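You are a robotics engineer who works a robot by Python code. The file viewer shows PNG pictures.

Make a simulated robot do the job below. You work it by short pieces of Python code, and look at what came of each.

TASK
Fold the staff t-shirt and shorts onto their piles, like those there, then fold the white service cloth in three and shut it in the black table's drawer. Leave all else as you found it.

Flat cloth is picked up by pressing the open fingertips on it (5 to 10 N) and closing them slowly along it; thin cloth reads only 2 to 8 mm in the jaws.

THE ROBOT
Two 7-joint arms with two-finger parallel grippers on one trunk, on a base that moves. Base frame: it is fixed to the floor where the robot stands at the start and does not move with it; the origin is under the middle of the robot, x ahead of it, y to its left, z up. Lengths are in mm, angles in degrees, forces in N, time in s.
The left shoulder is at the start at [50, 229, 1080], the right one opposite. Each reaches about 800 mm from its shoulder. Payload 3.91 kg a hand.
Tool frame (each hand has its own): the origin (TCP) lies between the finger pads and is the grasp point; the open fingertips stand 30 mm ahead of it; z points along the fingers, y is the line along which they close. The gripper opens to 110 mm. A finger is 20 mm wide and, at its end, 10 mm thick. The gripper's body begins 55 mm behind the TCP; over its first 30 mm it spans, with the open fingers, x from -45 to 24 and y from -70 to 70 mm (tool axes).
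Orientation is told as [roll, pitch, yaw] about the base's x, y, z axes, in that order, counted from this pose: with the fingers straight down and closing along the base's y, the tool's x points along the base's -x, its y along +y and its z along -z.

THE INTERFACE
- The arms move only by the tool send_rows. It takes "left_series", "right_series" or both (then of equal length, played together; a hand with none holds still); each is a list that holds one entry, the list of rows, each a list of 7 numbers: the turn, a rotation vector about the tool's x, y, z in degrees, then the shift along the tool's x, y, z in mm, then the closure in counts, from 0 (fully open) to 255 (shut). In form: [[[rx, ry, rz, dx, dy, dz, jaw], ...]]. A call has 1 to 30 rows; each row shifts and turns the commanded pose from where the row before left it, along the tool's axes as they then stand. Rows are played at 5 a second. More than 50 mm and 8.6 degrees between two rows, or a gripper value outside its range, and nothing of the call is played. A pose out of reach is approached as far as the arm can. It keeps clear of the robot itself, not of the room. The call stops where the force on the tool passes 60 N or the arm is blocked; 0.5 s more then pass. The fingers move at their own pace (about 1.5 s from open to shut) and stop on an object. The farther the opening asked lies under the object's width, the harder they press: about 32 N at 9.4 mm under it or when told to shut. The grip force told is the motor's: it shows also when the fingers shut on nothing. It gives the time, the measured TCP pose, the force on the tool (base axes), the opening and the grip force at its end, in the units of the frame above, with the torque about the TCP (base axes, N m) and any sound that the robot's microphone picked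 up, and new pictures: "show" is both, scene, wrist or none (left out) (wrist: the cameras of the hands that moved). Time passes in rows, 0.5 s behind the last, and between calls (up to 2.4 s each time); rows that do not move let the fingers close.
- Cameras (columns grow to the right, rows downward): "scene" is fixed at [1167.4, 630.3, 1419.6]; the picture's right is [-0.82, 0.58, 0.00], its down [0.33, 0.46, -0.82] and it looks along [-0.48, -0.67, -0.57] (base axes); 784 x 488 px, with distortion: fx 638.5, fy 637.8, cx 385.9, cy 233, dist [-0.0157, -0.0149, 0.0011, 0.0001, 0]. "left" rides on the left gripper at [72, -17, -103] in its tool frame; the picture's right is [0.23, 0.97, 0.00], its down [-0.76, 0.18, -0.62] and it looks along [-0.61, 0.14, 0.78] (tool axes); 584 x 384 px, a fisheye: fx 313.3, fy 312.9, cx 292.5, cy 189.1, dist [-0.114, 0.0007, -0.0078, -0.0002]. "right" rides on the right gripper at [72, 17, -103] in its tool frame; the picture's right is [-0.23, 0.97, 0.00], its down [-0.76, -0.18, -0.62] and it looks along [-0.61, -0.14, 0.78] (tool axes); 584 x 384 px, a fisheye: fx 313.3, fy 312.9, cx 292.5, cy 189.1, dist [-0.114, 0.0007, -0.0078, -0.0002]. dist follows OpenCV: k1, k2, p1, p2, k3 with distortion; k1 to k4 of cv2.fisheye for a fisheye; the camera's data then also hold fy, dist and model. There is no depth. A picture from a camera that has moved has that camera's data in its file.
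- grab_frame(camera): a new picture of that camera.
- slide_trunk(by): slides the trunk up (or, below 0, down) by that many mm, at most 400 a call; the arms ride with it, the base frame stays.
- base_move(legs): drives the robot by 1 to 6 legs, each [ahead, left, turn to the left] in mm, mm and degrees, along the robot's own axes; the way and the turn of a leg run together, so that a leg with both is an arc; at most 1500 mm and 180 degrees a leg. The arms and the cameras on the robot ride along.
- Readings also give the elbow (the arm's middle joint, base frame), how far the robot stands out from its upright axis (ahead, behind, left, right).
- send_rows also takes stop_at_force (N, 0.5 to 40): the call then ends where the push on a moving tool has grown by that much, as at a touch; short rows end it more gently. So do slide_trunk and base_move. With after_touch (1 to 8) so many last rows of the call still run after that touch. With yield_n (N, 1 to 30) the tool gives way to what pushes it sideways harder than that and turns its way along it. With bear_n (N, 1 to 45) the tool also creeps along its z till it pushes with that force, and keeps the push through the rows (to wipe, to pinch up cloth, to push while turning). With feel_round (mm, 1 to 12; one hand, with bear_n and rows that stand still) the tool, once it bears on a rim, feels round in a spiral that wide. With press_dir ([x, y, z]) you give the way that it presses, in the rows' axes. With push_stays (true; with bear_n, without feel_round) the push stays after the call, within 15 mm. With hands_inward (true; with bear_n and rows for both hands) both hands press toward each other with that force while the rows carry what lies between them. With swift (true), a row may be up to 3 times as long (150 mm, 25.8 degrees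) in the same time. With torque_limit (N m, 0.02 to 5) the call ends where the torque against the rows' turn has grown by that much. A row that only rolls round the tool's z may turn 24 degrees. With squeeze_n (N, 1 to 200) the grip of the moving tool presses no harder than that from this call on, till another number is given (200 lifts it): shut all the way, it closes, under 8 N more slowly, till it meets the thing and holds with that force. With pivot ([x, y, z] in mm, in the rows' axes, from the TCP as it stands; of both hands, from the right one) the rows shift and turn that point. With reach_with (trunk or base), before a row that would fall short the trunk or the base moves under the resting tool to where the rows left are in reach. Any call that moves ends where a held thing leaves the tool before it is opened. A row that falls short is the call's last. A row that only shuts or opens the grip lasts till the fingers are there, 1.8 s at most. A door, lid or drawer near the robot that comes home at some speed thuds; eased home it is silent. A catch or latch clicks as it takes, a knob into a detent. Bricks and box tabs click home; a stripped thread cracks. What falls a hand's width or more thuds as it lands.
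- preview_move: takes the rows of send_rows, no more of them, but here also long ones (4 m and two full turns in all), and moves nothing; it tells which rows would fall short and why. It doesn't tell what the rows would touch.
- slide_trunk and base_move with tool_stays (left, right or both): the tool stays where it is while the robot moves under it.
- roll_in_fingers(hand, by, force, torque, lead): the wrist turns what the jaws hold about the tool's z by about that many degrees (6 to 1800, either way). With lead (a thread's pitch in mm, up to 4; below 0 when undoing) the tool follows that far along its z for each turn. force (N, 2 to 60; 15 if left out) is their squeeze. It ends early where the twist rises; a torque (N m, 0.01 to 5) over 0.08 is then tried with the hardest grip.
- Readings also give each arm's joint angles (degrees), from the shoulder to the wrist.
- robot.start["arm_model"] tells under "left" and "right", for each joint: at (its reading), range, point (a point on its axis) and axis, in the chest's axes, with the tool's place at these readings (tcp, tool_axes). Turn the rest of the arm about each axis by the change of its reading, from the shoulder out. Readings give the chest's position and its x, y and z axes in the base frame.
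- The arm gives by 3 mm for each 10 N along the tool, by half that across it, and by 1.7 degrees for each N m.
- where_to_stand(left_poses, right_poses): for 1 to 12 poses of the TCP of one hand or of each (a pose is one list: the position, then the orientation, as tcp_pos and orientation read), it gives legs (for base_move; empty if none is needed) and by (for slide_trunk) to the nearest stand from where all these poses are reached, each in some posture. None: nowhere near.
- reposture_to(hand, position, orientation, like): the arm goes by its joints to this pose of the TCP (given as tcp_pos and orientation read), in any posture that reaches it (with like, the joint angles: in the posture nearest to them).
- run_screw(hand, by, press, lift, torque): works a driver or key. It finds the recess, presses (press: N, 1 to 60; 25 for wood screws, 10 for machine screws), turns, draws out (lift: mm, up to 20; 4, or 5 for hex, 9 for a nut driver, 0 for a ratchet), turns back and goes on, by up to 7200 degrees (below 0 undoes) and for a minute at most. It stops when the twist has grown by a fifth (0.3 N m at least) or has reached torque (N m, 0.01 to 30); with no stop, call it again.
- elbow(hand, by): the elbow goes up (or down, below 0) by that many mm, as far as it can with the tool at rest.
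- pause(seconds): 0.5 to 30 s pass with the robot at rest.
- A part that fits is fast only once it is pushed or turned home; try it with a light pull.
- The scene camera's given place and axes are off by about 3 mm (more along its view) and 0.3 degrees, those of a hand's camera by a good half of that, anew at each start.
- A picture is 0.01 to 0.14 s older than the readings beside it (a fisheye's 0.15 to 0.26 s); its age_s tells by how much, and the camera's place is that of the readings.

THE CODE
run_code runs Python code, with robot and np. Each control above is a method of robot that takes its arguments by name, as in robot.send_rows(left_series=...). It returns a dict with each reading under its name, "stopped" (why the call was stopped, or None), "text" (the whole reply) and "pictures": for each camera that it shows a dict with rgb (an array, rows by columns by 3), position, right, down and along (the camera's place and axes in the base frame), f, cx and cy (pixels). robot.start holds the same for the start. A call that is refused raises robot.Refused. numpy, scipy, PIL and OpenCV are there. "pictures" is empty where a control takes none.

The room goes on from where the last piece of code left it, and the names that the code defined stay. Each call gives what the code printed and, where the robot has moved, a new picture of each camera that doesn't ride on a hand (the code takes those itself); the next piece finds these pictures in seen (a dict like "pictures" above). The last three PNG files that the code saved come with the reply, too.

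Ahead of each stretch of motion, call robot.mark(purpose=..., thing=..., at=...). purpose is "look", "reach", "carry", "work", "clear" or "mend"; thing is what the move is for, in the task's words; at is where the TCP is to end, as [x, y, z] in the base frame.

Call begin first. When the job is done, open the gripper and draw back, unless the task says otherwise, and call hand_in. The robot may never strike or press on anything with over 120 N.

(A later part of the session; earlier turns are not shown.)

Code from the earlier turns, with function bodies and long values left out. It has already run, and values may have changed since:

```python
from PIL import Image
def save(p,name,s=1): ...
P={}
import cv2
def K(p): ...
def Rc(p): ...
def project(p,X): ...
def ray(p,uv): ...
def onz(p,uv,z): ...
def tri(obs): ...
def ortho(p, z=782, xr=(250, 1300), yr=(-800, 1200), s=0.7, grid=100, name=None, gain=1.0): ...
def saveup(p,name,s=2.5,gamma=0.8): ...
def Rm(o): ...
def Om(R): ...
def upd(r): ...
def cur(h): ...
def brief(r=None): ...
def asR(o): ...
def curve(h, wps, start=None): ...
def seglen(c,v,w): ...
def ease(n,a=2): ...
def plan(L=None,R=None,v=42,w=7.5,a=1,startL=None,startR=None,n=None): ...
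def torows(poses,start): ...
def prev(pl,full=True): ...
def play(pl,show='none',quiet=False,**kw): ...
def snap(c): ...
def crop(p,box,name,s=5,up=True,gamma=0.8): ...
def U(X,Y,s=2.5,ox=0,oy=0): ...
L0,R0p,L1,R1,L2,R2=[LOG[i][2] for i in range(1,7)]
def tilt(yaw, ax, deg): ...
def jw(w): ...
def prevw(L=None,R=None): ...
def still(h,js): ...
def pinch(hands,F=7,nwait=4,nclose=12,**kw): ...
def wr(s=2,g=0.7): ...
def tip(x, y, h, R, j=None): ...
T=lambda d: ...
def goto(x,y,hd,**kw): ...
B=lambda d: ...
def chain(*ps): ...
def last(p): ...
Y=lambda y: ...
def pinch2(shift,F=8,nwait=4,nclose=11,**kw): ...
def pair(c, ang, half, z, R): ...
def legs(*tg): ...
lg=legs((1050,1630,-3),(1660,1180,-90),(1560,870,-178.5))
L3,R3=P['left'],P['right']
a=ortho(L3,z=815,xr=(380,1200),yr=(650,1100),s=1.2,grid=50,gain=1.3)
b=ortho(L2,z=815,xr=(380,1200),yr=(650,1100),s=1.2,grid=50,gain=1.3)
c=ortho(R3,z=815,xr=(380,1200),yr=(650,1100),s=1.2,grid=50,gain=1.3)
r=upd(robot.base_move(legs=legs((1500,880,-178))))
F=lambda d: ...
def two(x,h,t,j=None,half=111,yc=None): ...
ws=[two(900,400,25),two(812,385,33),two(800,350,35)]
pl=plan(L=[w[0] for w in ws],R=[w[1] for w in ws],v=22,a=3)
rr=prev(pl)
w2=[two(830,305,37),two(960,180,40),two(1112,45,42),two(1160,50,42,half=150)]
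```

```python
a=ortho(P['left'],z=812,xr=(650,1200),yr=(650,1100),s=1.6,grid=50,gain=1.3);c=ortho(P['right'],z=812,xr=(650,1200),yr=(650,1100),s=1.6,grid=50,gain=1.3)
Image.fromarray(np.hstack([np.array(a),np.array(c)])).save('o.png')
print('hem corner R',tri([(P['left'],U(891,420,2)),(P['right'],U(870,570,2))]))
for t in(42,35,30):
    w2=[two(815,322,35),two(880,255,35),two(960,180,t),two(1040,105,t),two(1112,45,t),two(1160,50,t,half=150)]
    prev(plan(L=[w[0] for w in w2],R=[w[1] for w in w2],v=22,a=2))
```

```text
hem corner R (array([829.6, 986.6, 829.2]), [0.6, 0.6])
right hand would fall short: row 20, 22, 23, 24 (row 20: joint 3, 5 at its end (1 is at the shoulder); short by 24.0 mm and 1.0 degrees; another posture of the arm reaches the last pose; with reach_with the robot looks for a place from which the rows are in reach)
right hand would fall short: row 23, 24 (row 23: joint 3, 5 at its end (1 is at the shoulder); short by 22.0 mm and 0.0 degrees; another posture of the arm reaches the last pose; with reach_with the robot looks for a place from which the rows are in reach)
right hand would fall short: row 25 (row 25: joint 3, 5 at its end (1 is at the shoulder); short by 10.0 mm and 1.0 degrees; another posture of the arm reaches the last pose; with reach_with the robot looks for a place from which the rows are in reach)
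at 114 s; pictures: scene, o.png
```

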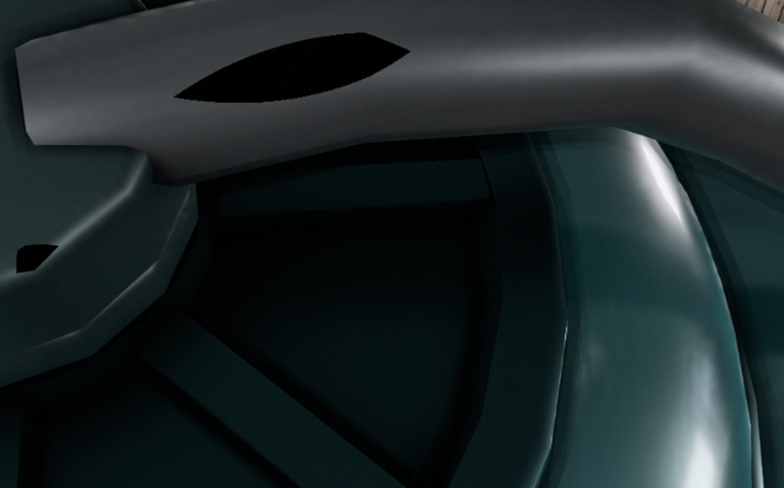

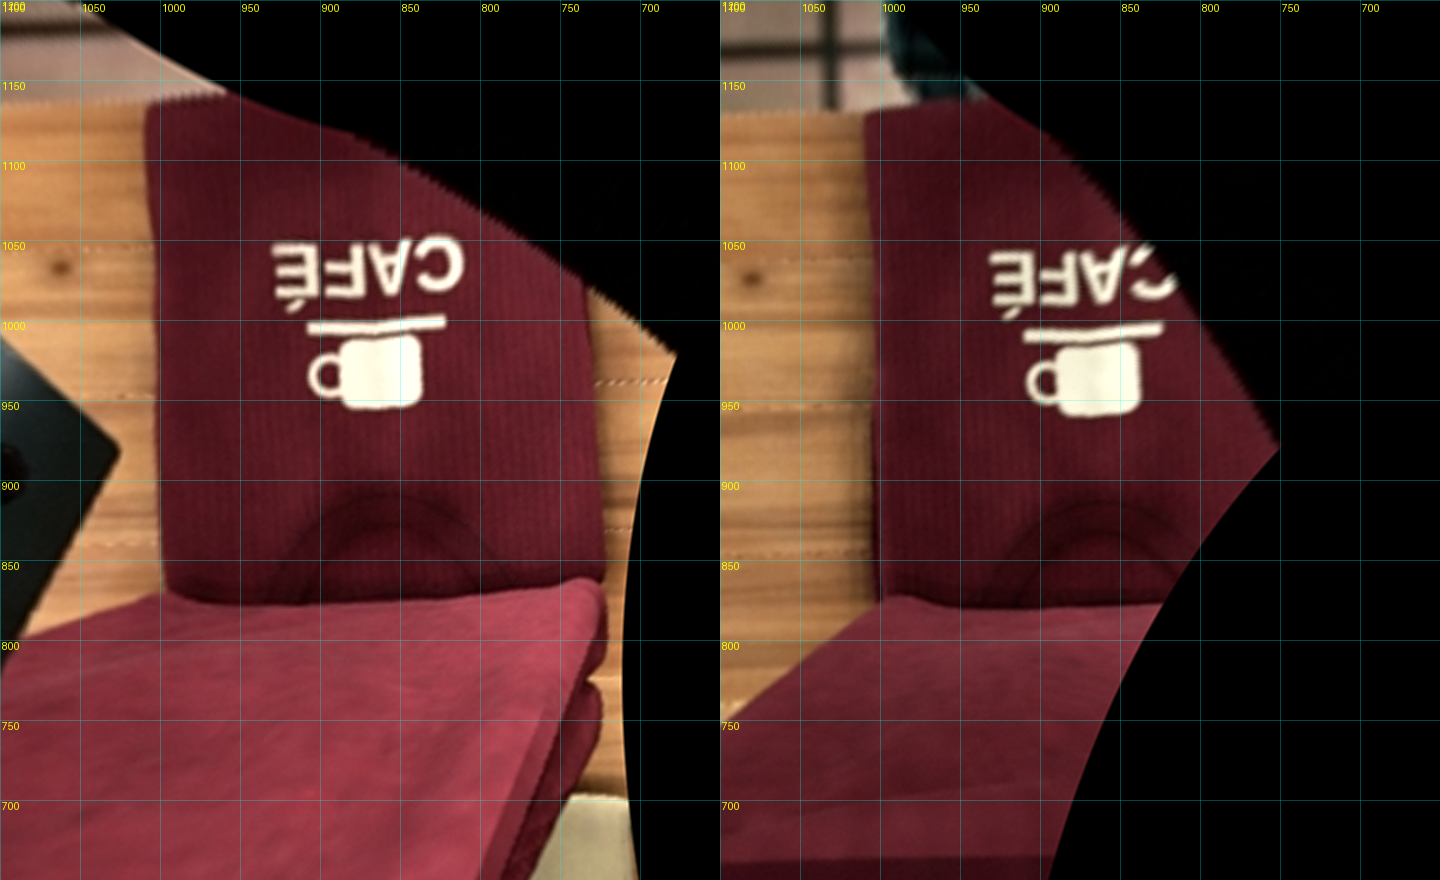

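```python
robot.mark(purpose="carry",thing="staff t-shirt",at=[1132,763,848])
w2=[two(802,326,35),two(830,298,36),two(890,240,38),two(965,170,40)]
pl=plan(L=[w[0] for w in w2],R=[w[1] for w in w2],v=18,a=2); rr=prev(pl)
if 'every row' in rr['text']:
    play(pl)
    r=upd(robot.base_move(legs=[[-115,0,0]],tool_stays='both')); brief(r)
    wr()
    w2=[two(1040,104,42),two(1108,50,42),two(1160,56,42,half=150)]
    prev(plan(L=[w[0] for w in w2],R=[w[1] for w in w2],v=18,a=2))
```

```text
every row is in reach
t 117.5 stopped: None base [1496.9, 881.5, -177.8] chest [1495.9, 881.8, 1277.0]
  left [988.0, 758.7, 972.2] [40.2, -0.1, 92.2] F [-0.4, 0.8, -0.8] w 7.0 g 26.2 q [94.1, 25.7, -125.8, 107.2, 35.5, -60.6, 18.6] el [1170.2, 519.5, 1286.6]
  right [981.9, 981.5, 971.5] [40.0, 0.0, 92.4] F [-0.6, -0.1, -0.8] w 7.9 g 29.1 q [86.1, 32.3, -115.9, 108.1, -147.3, 64.1, 9.2] el [1162.7, 1251.7, 1252.5]
  > left joints allow a turn about the tool's z of: [210.0, -240.0]
  > right joints allow a turn about the tool's z of: [200.0, -210.0]
t 120.5 stopped: None base [1609.8, 885.9, -178.2] chest [1610.3, 884.8, 1279.6]
  left [987.1, 759.4, 972.9] [40.1, -0.1, 92.2] F [0.2, 0.9, 0.4] w 6.9 g 26.3 q [92.1, 17.6, -125.0, 78.5, 49.7, -45.0, 0.8] el [1269.5, 568.4, 1277.8]
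  right [980.1, 982.1, 971.7] [40.4, -0.1, 92.3] F [-0.5, -0.9, -0.3] w 7.8 g 29.1 q [85.7, 23.2, -114.4, 79.8, -135.4, 49.1, -6.4] el [1258.2, 1206.2, 1248.8]
right hand would fall short: row 15, 17 (row 15: joint 3, 5 at its end (1 is at the shoulder); short by 19.0 mm and 0.0 degrees; another posture of the arm reaches the last pose; with reach_with the robot looks for a place from which the rows are in reach)
at 121 s; pictures: scene, l.png, r.png
```

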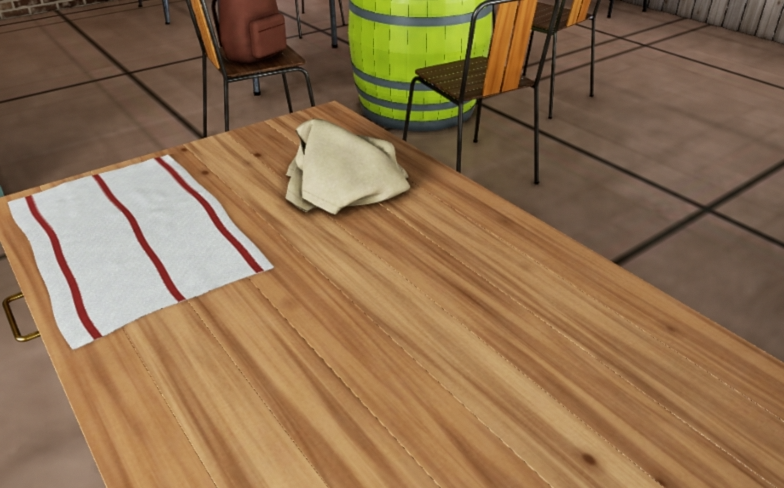

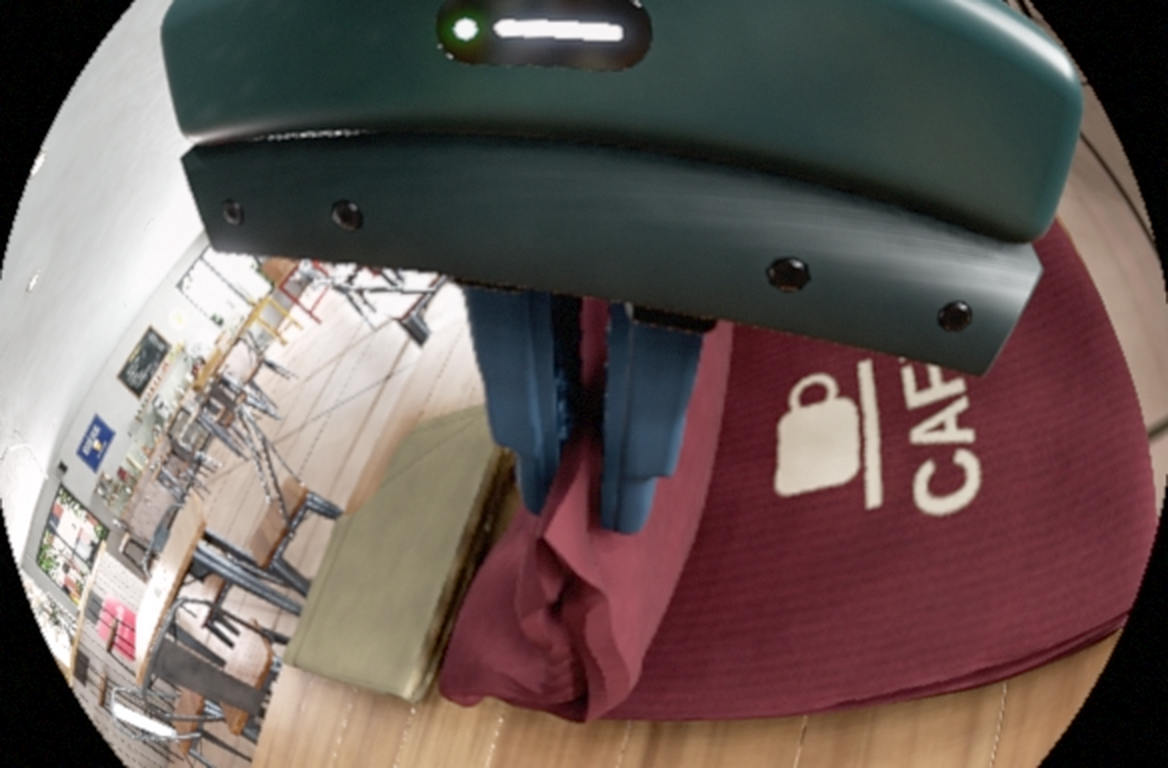

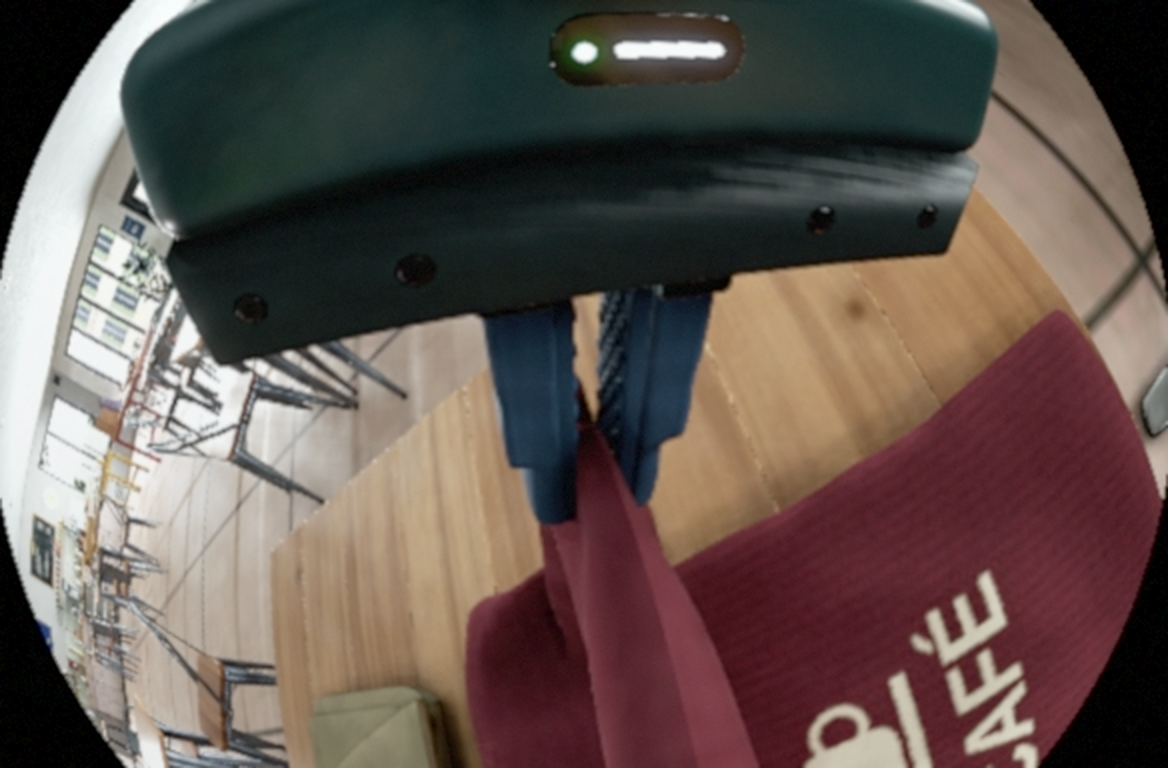

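```python
w2=[two(1040,106,40),two(1106,52,40)]
pl=plan(L=[w[0] for w in w2],R=[w[1] for w in w2],v=16,a=2); rr=prev(pl)
if 'every row' in rr['text']:
    play(pl); wr()
    a=ortho(P['left'],z=820,xr=(650,1200),yr=(650,1100),s=1.6,grid=50,gain=1.3);c=ortho(P['right'],z=820,xr=(650,1200),yr=(650,1100),s=1.6,grid=50,gain=1.3)
    Image.fromarray(np.hstack([np.array(a),np.array(c)])).save('o.png')
```

```text
every row is in reach
t 123.9 stopped: None base [1609.9, 885.9, -178.2] chest [1610.8, 884.9, 1280.0]
  left [1129.9, 761.6, 856.4] [40.4, 0.0, 92.2] F [-0.6, 0.2, 1.4] w 7.0 g 26.6 q [74.6, 23.1, -125.7, 96.4, 18.0, -59.9, 24.8] el [1294.4, 537.4, 1192.0]
  right [1120.6, 984.3, 856.8] [40.2, 0.1, 92.0] F [-0.8, -0.9, 1.3] w 7.9 g 29.0 q [70.1, 27.5, -119.2, 97.1, -164.1, 60.2, 18.4] el [1286.4, 1233.1, 1173.2]
  > left joints allow a turn about the tool's z of: [210.0, -230.0]
  > right joints allow a turn about the tool's z of: [150.0, -210.0]
at 124 s; pictures: scene, l.png, r.png, o.png
```

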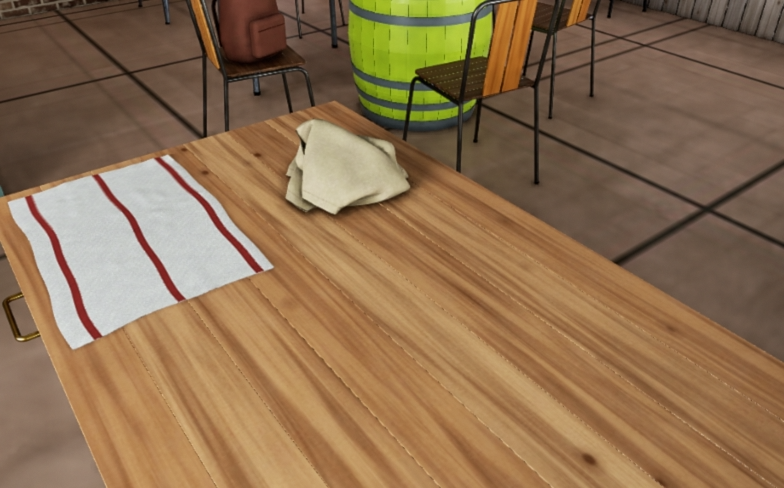

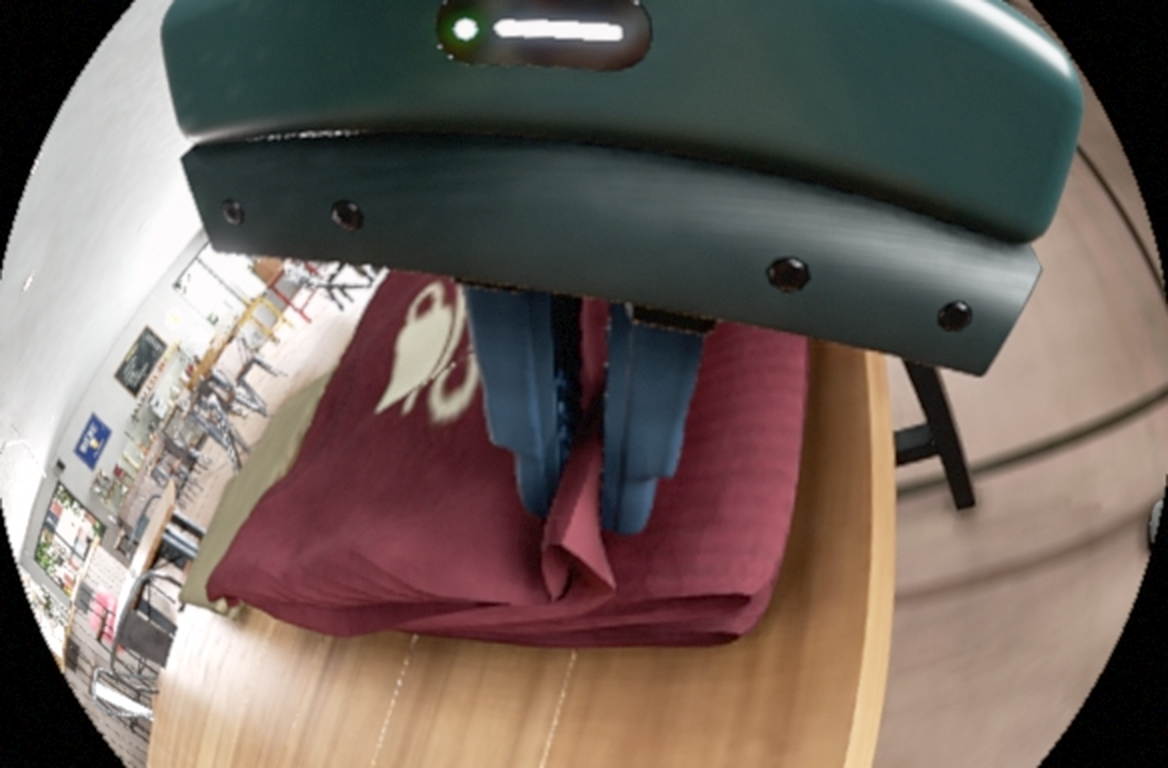

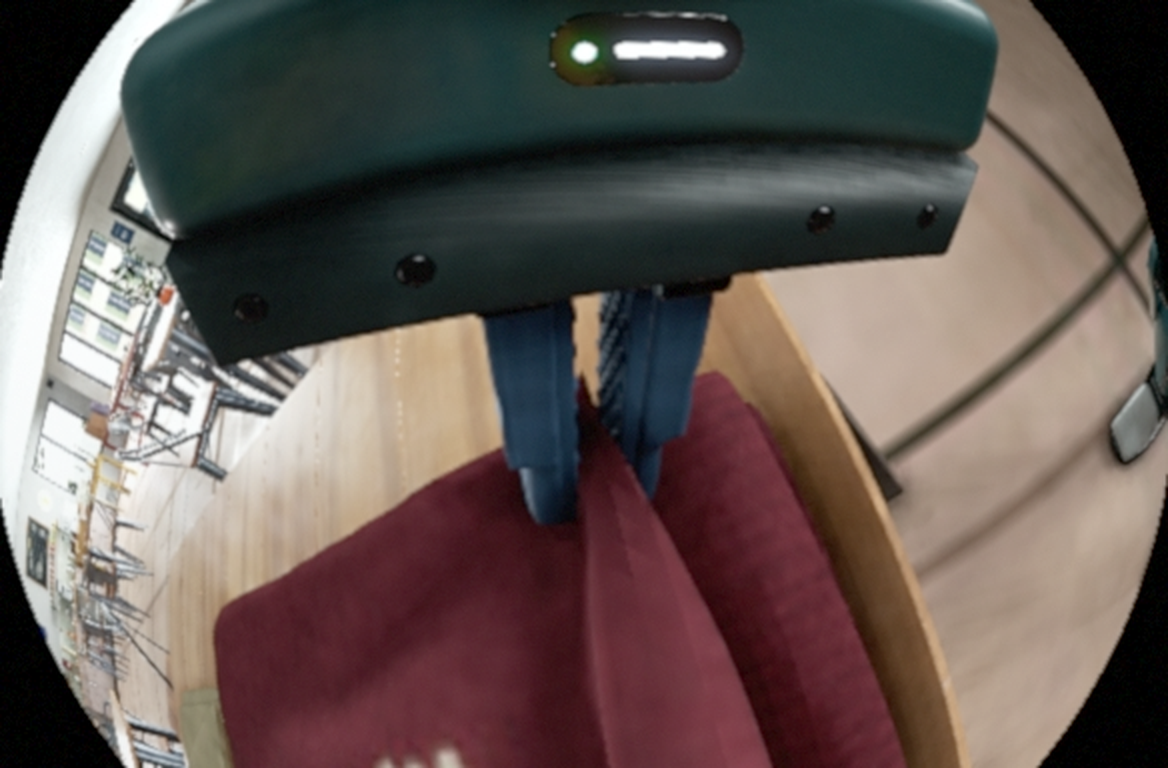

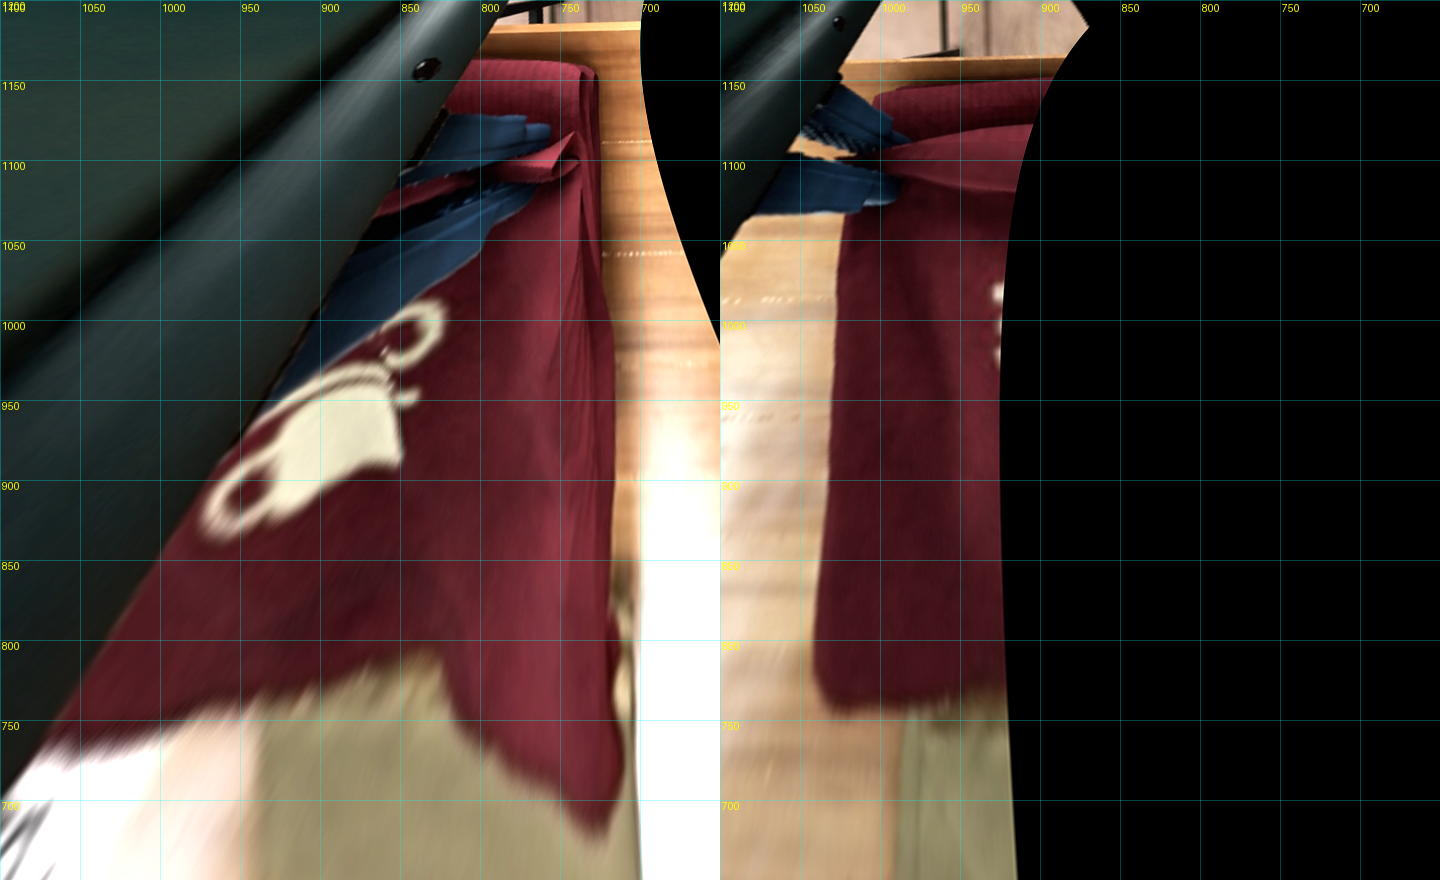

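```python
robot.mark(purpose="clear",thing="staff t-shirt",at=[1100,700,1080])
def mk(ws,prevp=None,**kw): return plan(L=[w[0] for w in ws],R=[w[1] for w in ws],**kw,**(last(prevp) if prevp else {}))
p0=mk([two(1113,53,37,255)],v=10,a=0)
p1=mk([two(1117,61,36,jw(28))],p0,a=0,n=2)
p2=mk([two(1130,63,32,jw(30),half=158)],p1,v=14,a=0)
p3=mk([two(1130,120,20,jw(50),half=170),(([1060,720,1090],tilt(92,182,0),jw(80)),([1080,1010,1090],tilt(130,182,0),jw(80)))],p2,v=35,a=1)
pl=chain(p0,p1,p2,p3); rr=prev(pl)
if 'every row' in rr['text']:
    play(pl); wr()
    a=ortho(P['left'],z=835,xr=(650,1200),yr=(650,1100),s=1.6,grid=50,gain=1.3);c=ortho(P['right'],z=835,xr=(650,1200),yr=(650,1100),s=1.6,grid=50,gain=1.3)
    Image.fromarray(np.hstack([np.array(a),np.array(c)])).save('o.png')
```

```text
every row is in reach
t 128.0 stopped: None base [1610.0, 885.9, -178.2] chest [1610.2, 884.5, 1279.9]
  left [1057.7, 721.3, 1088.1] [-0.5, 0.0, 91.9] F [-0.2, -0.5, 0.3] w 79.7 g 0.1 q [101.5, 24.2, -110.0, 72.3, 105.1, -79.3, -45.3] el [1285.8, 535.8, 1332.7]
  right [1081.6, 1010.6, 1089.9] [0.0, 0.1, 129.9] F [1.1, 0.0, 0.5] w 79.8 g 0.1 q [103.8, 28.2, -111.1, 83.1, -75.7, 77.4, -77.0] el [1272.4, 1233.5, 1340.8]
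  > left joints allow a turn about the tool's z of: [120.0, -230.0]
  > right joints allow a turn about the tool's z of: [260.0, -90.0]
at 128 s; pictures: scene, l.png, r.png, o.png
```

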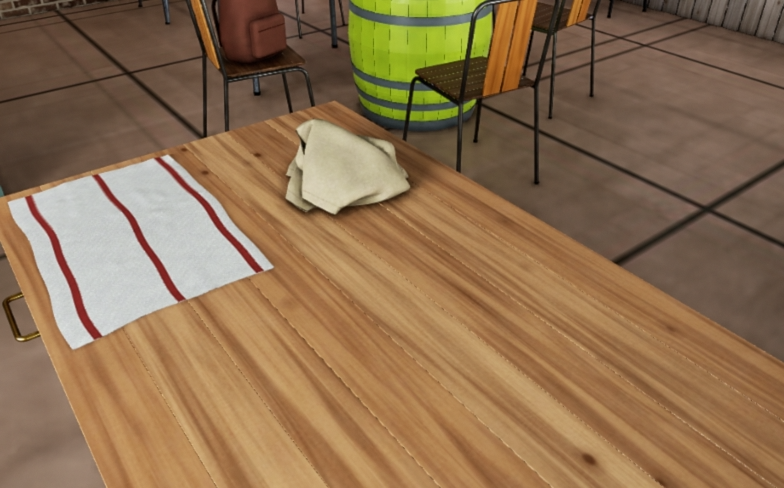

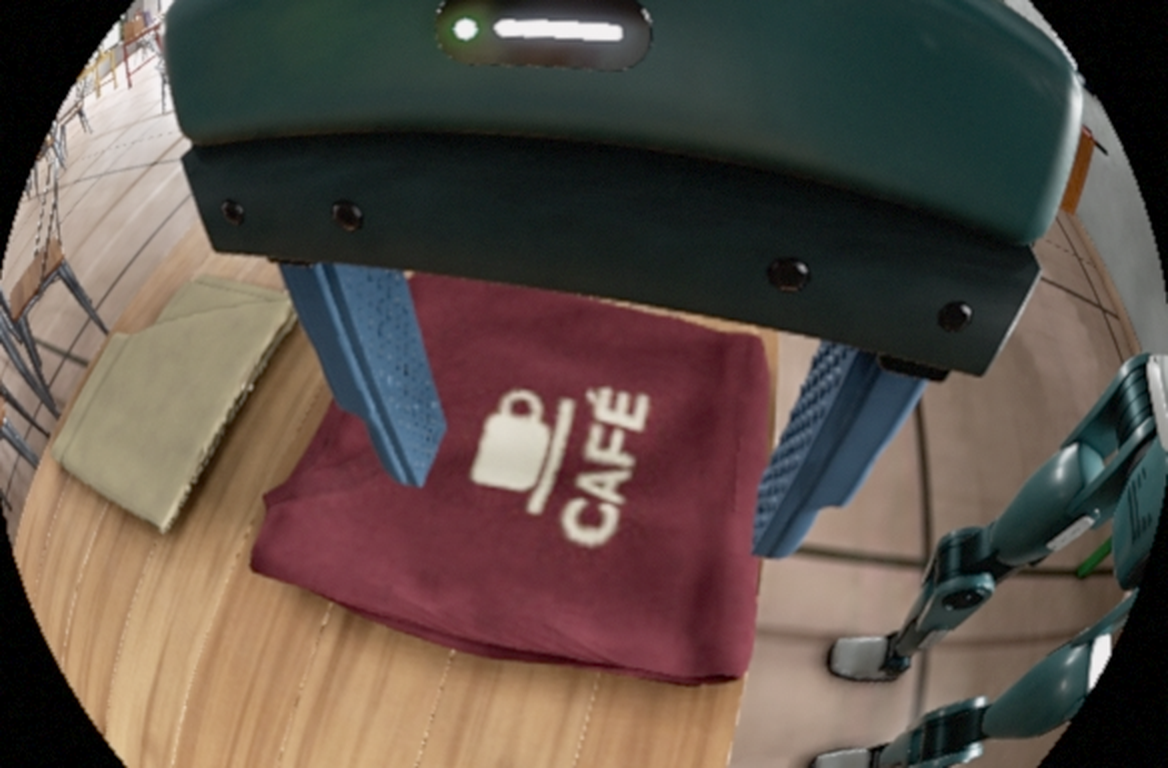

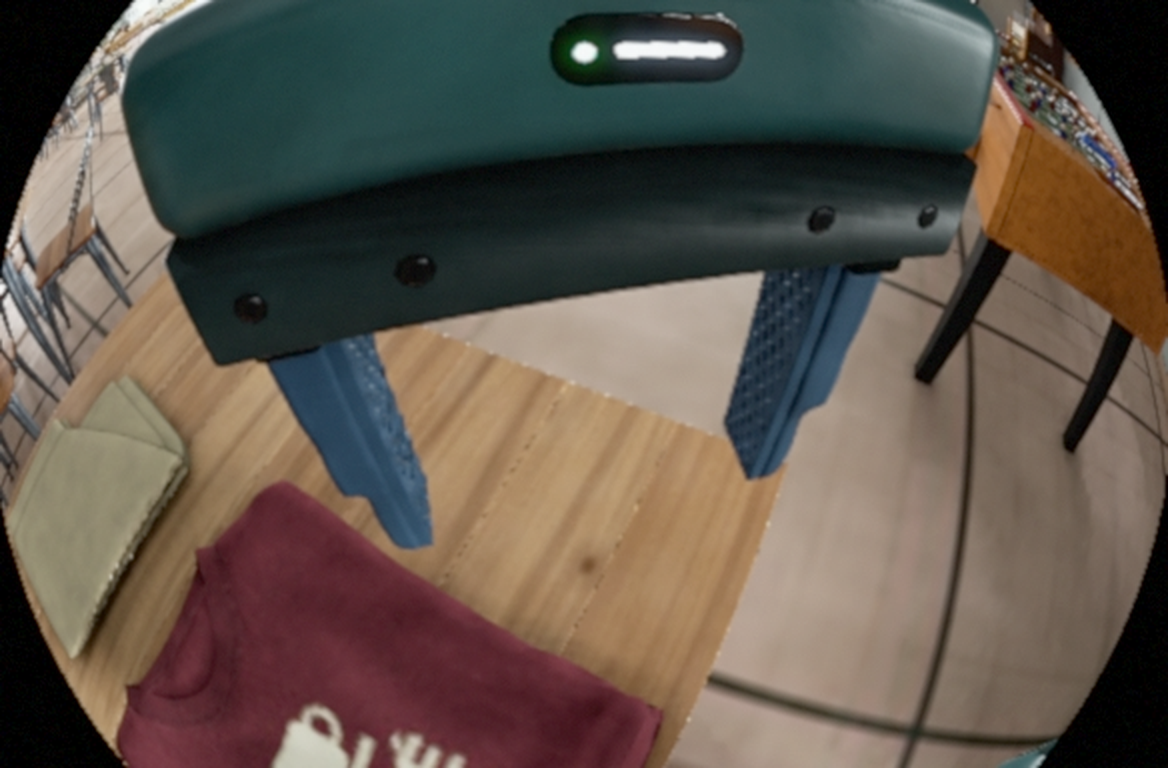

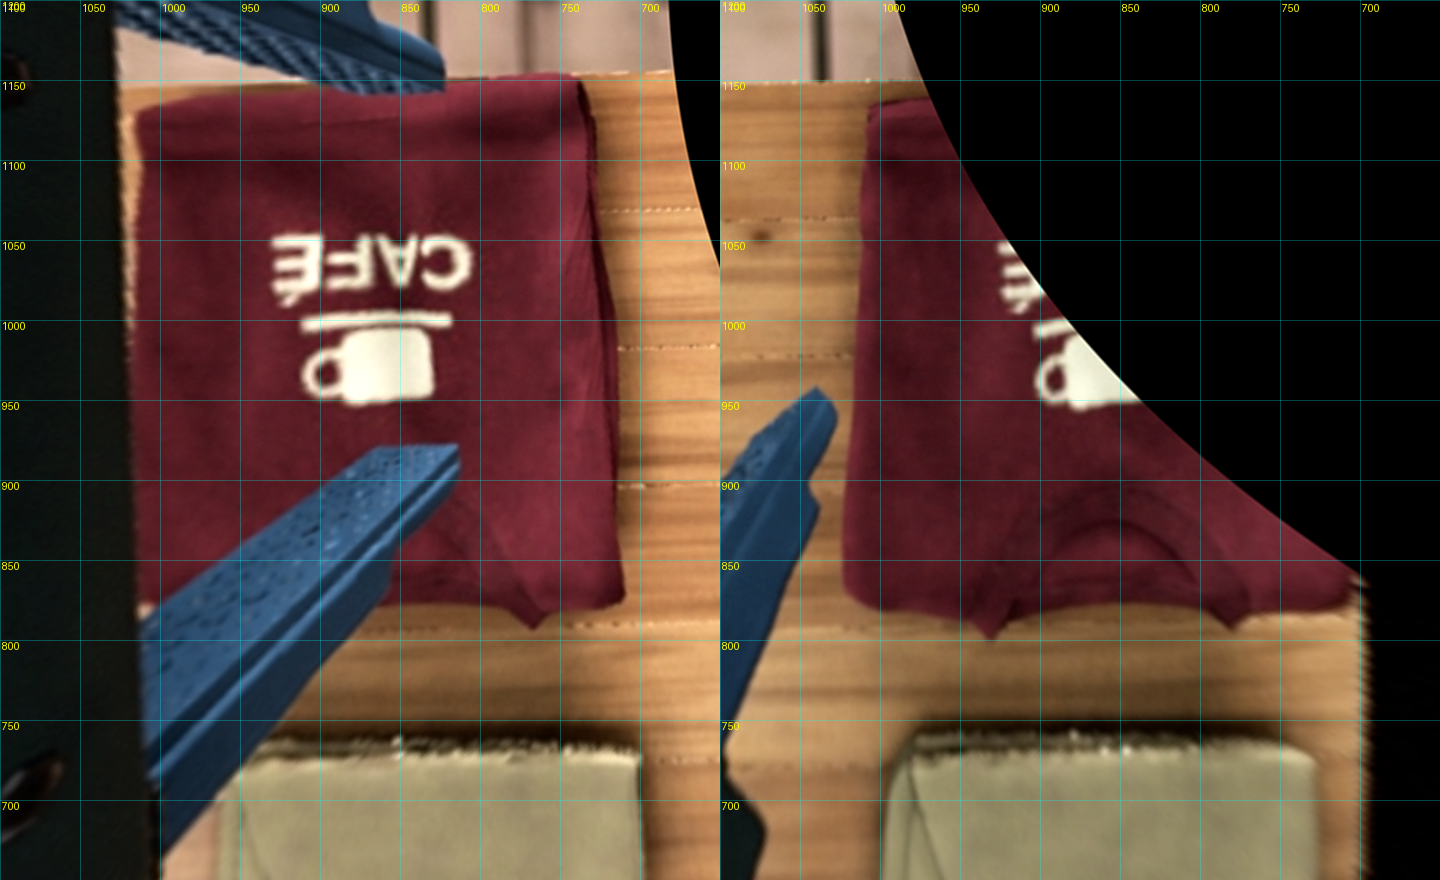

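```python
acc=np.mean([snap('scene')['rgb'].astype(float) for _ in range(4)],0); sc=dict(P['scene']); sc['rgb']=acc.astype(np.uint8)
def enh(p,box,name,s=8,lo=2,hi=99.5):
    a=p['rgb'][::-1,::-1] if p['model']=='fisheye' else p['rgb']
    im=Image.fromarray(np.ascontiguousarray(a)).crop(box); im=im.resize((int(im.width*s),int(im.height*s)),Image.BICUBIC)
    lab=cv2.cvtColor(np.array(im),cv2.COLOR_RGB2LAB); lab[...,0]=cv2.createCLAHE(3.0,(4,4)).apply(lab[...,0])
    im=Image.fromarray(cv2.cvtColor(lab,cv2.COLOR_LAB2RGB)); im.save(name); return im
enh(sc,(275,108,425,225),'a.png',9)
enh(L0,(505,160,584,300),'b.png',8)
enh(R1,(440,120,584,280),'c.png',7)
```

```text
at 128 s; pictures: a.png, b.png, c.png
```

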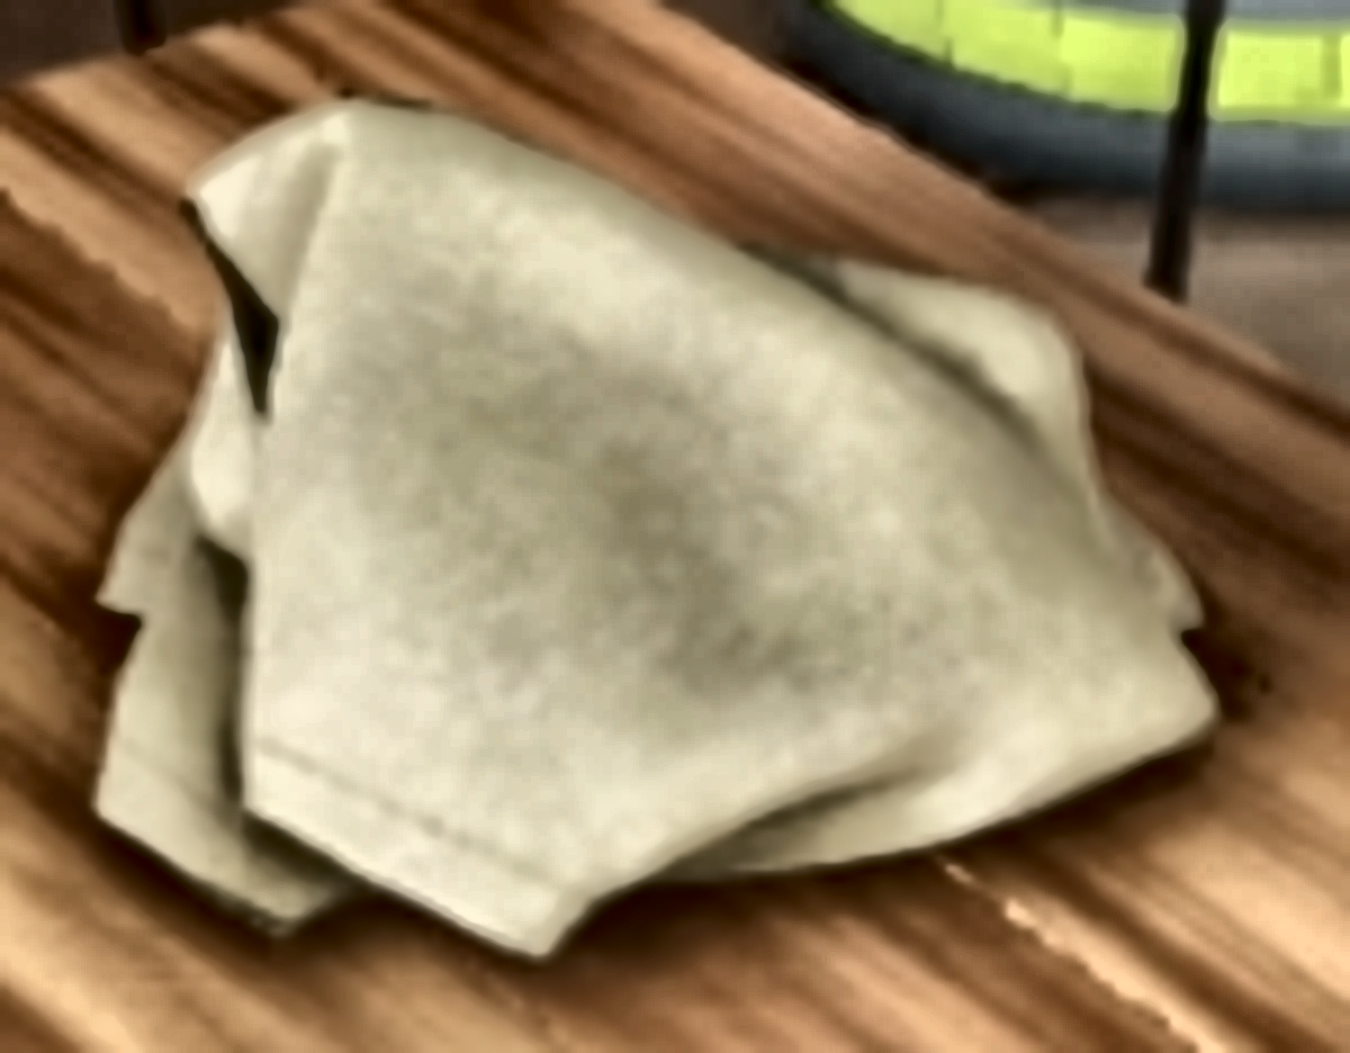

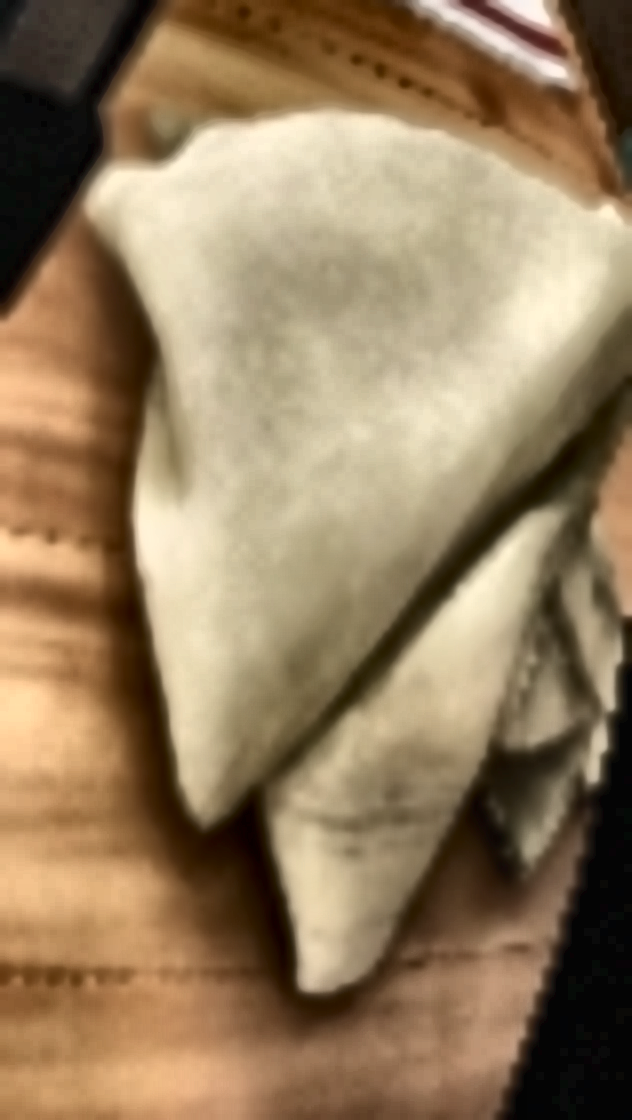

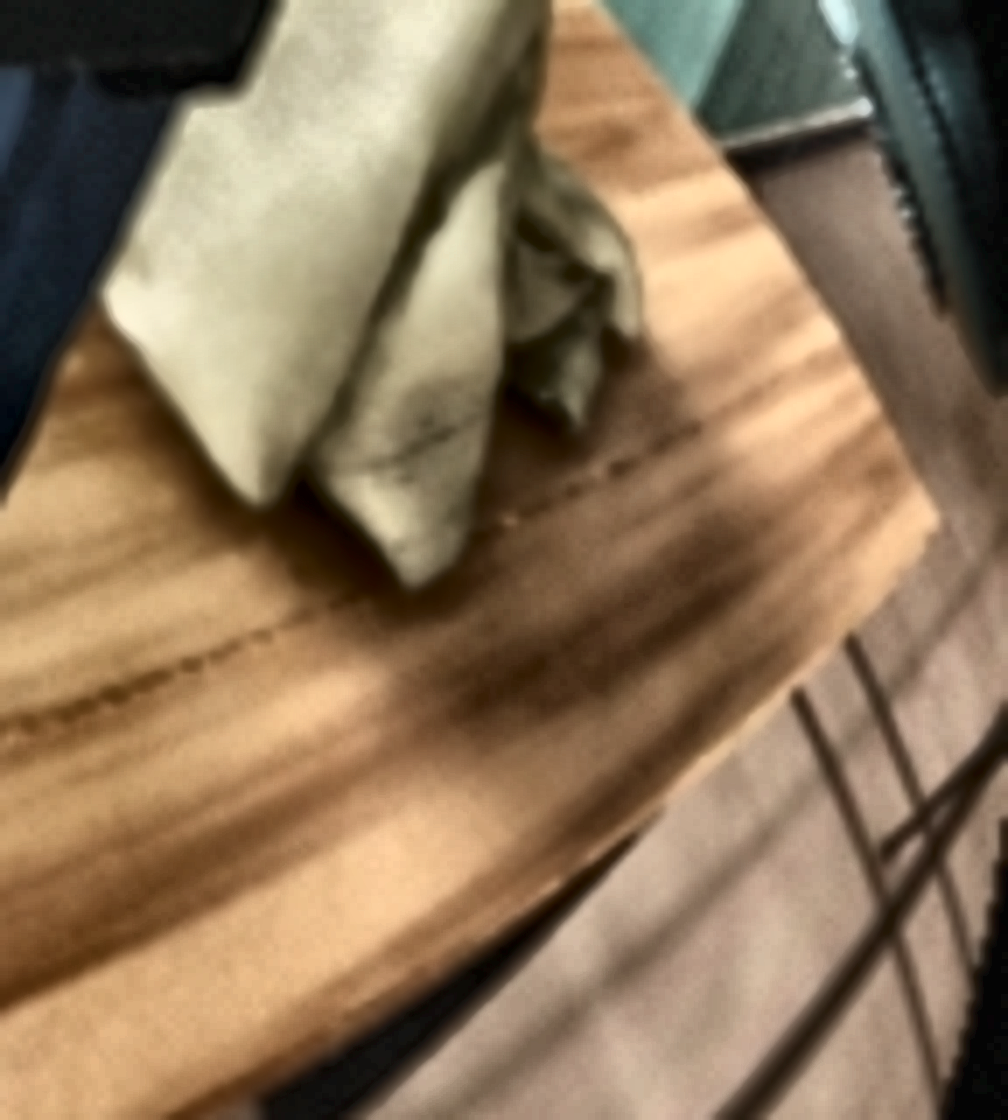

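```python
robot.mark(purpose="reach",thing="staff shorts",at=[520,-290,1000])
lg=legs((1680,600,-110),(1620,200,-90)); print(lg)
r=upd(robot.base_move(legs=lg)); brief(r); wr(2.5)
```

```text
[[117.8, 289.4, 68.2], [406.4, 10.4, 20.0]]
t 133.9 stopped: None base [1622.6, 195.9, -89.1] chest [1621.3, 195.9, 1279.7]
  left [1772.4, -360.9, 1087.3] [-0.4, 0.0, -179.4] F [0.5, -0.1, -0.6] w 79.7 g 0.1 q [101.4, 24.3, -110.0, 72.4, 105.1, -79.2, -45.2] el [1964.8, -138.6, 1330.9]
  right [1485.8, -330.2, 1087.9] [-0.1, 0.2, -141.4] F [-0.6, -0.2, 0.6] w 79.8 g 0.0 q [103.8, 28.3, -111.1, 83.3, -75.8, 77.4, -76.9] el [1267.3, -131.9, 1338.1]
at 134 s; pictures: scene, l.png, r.png
```

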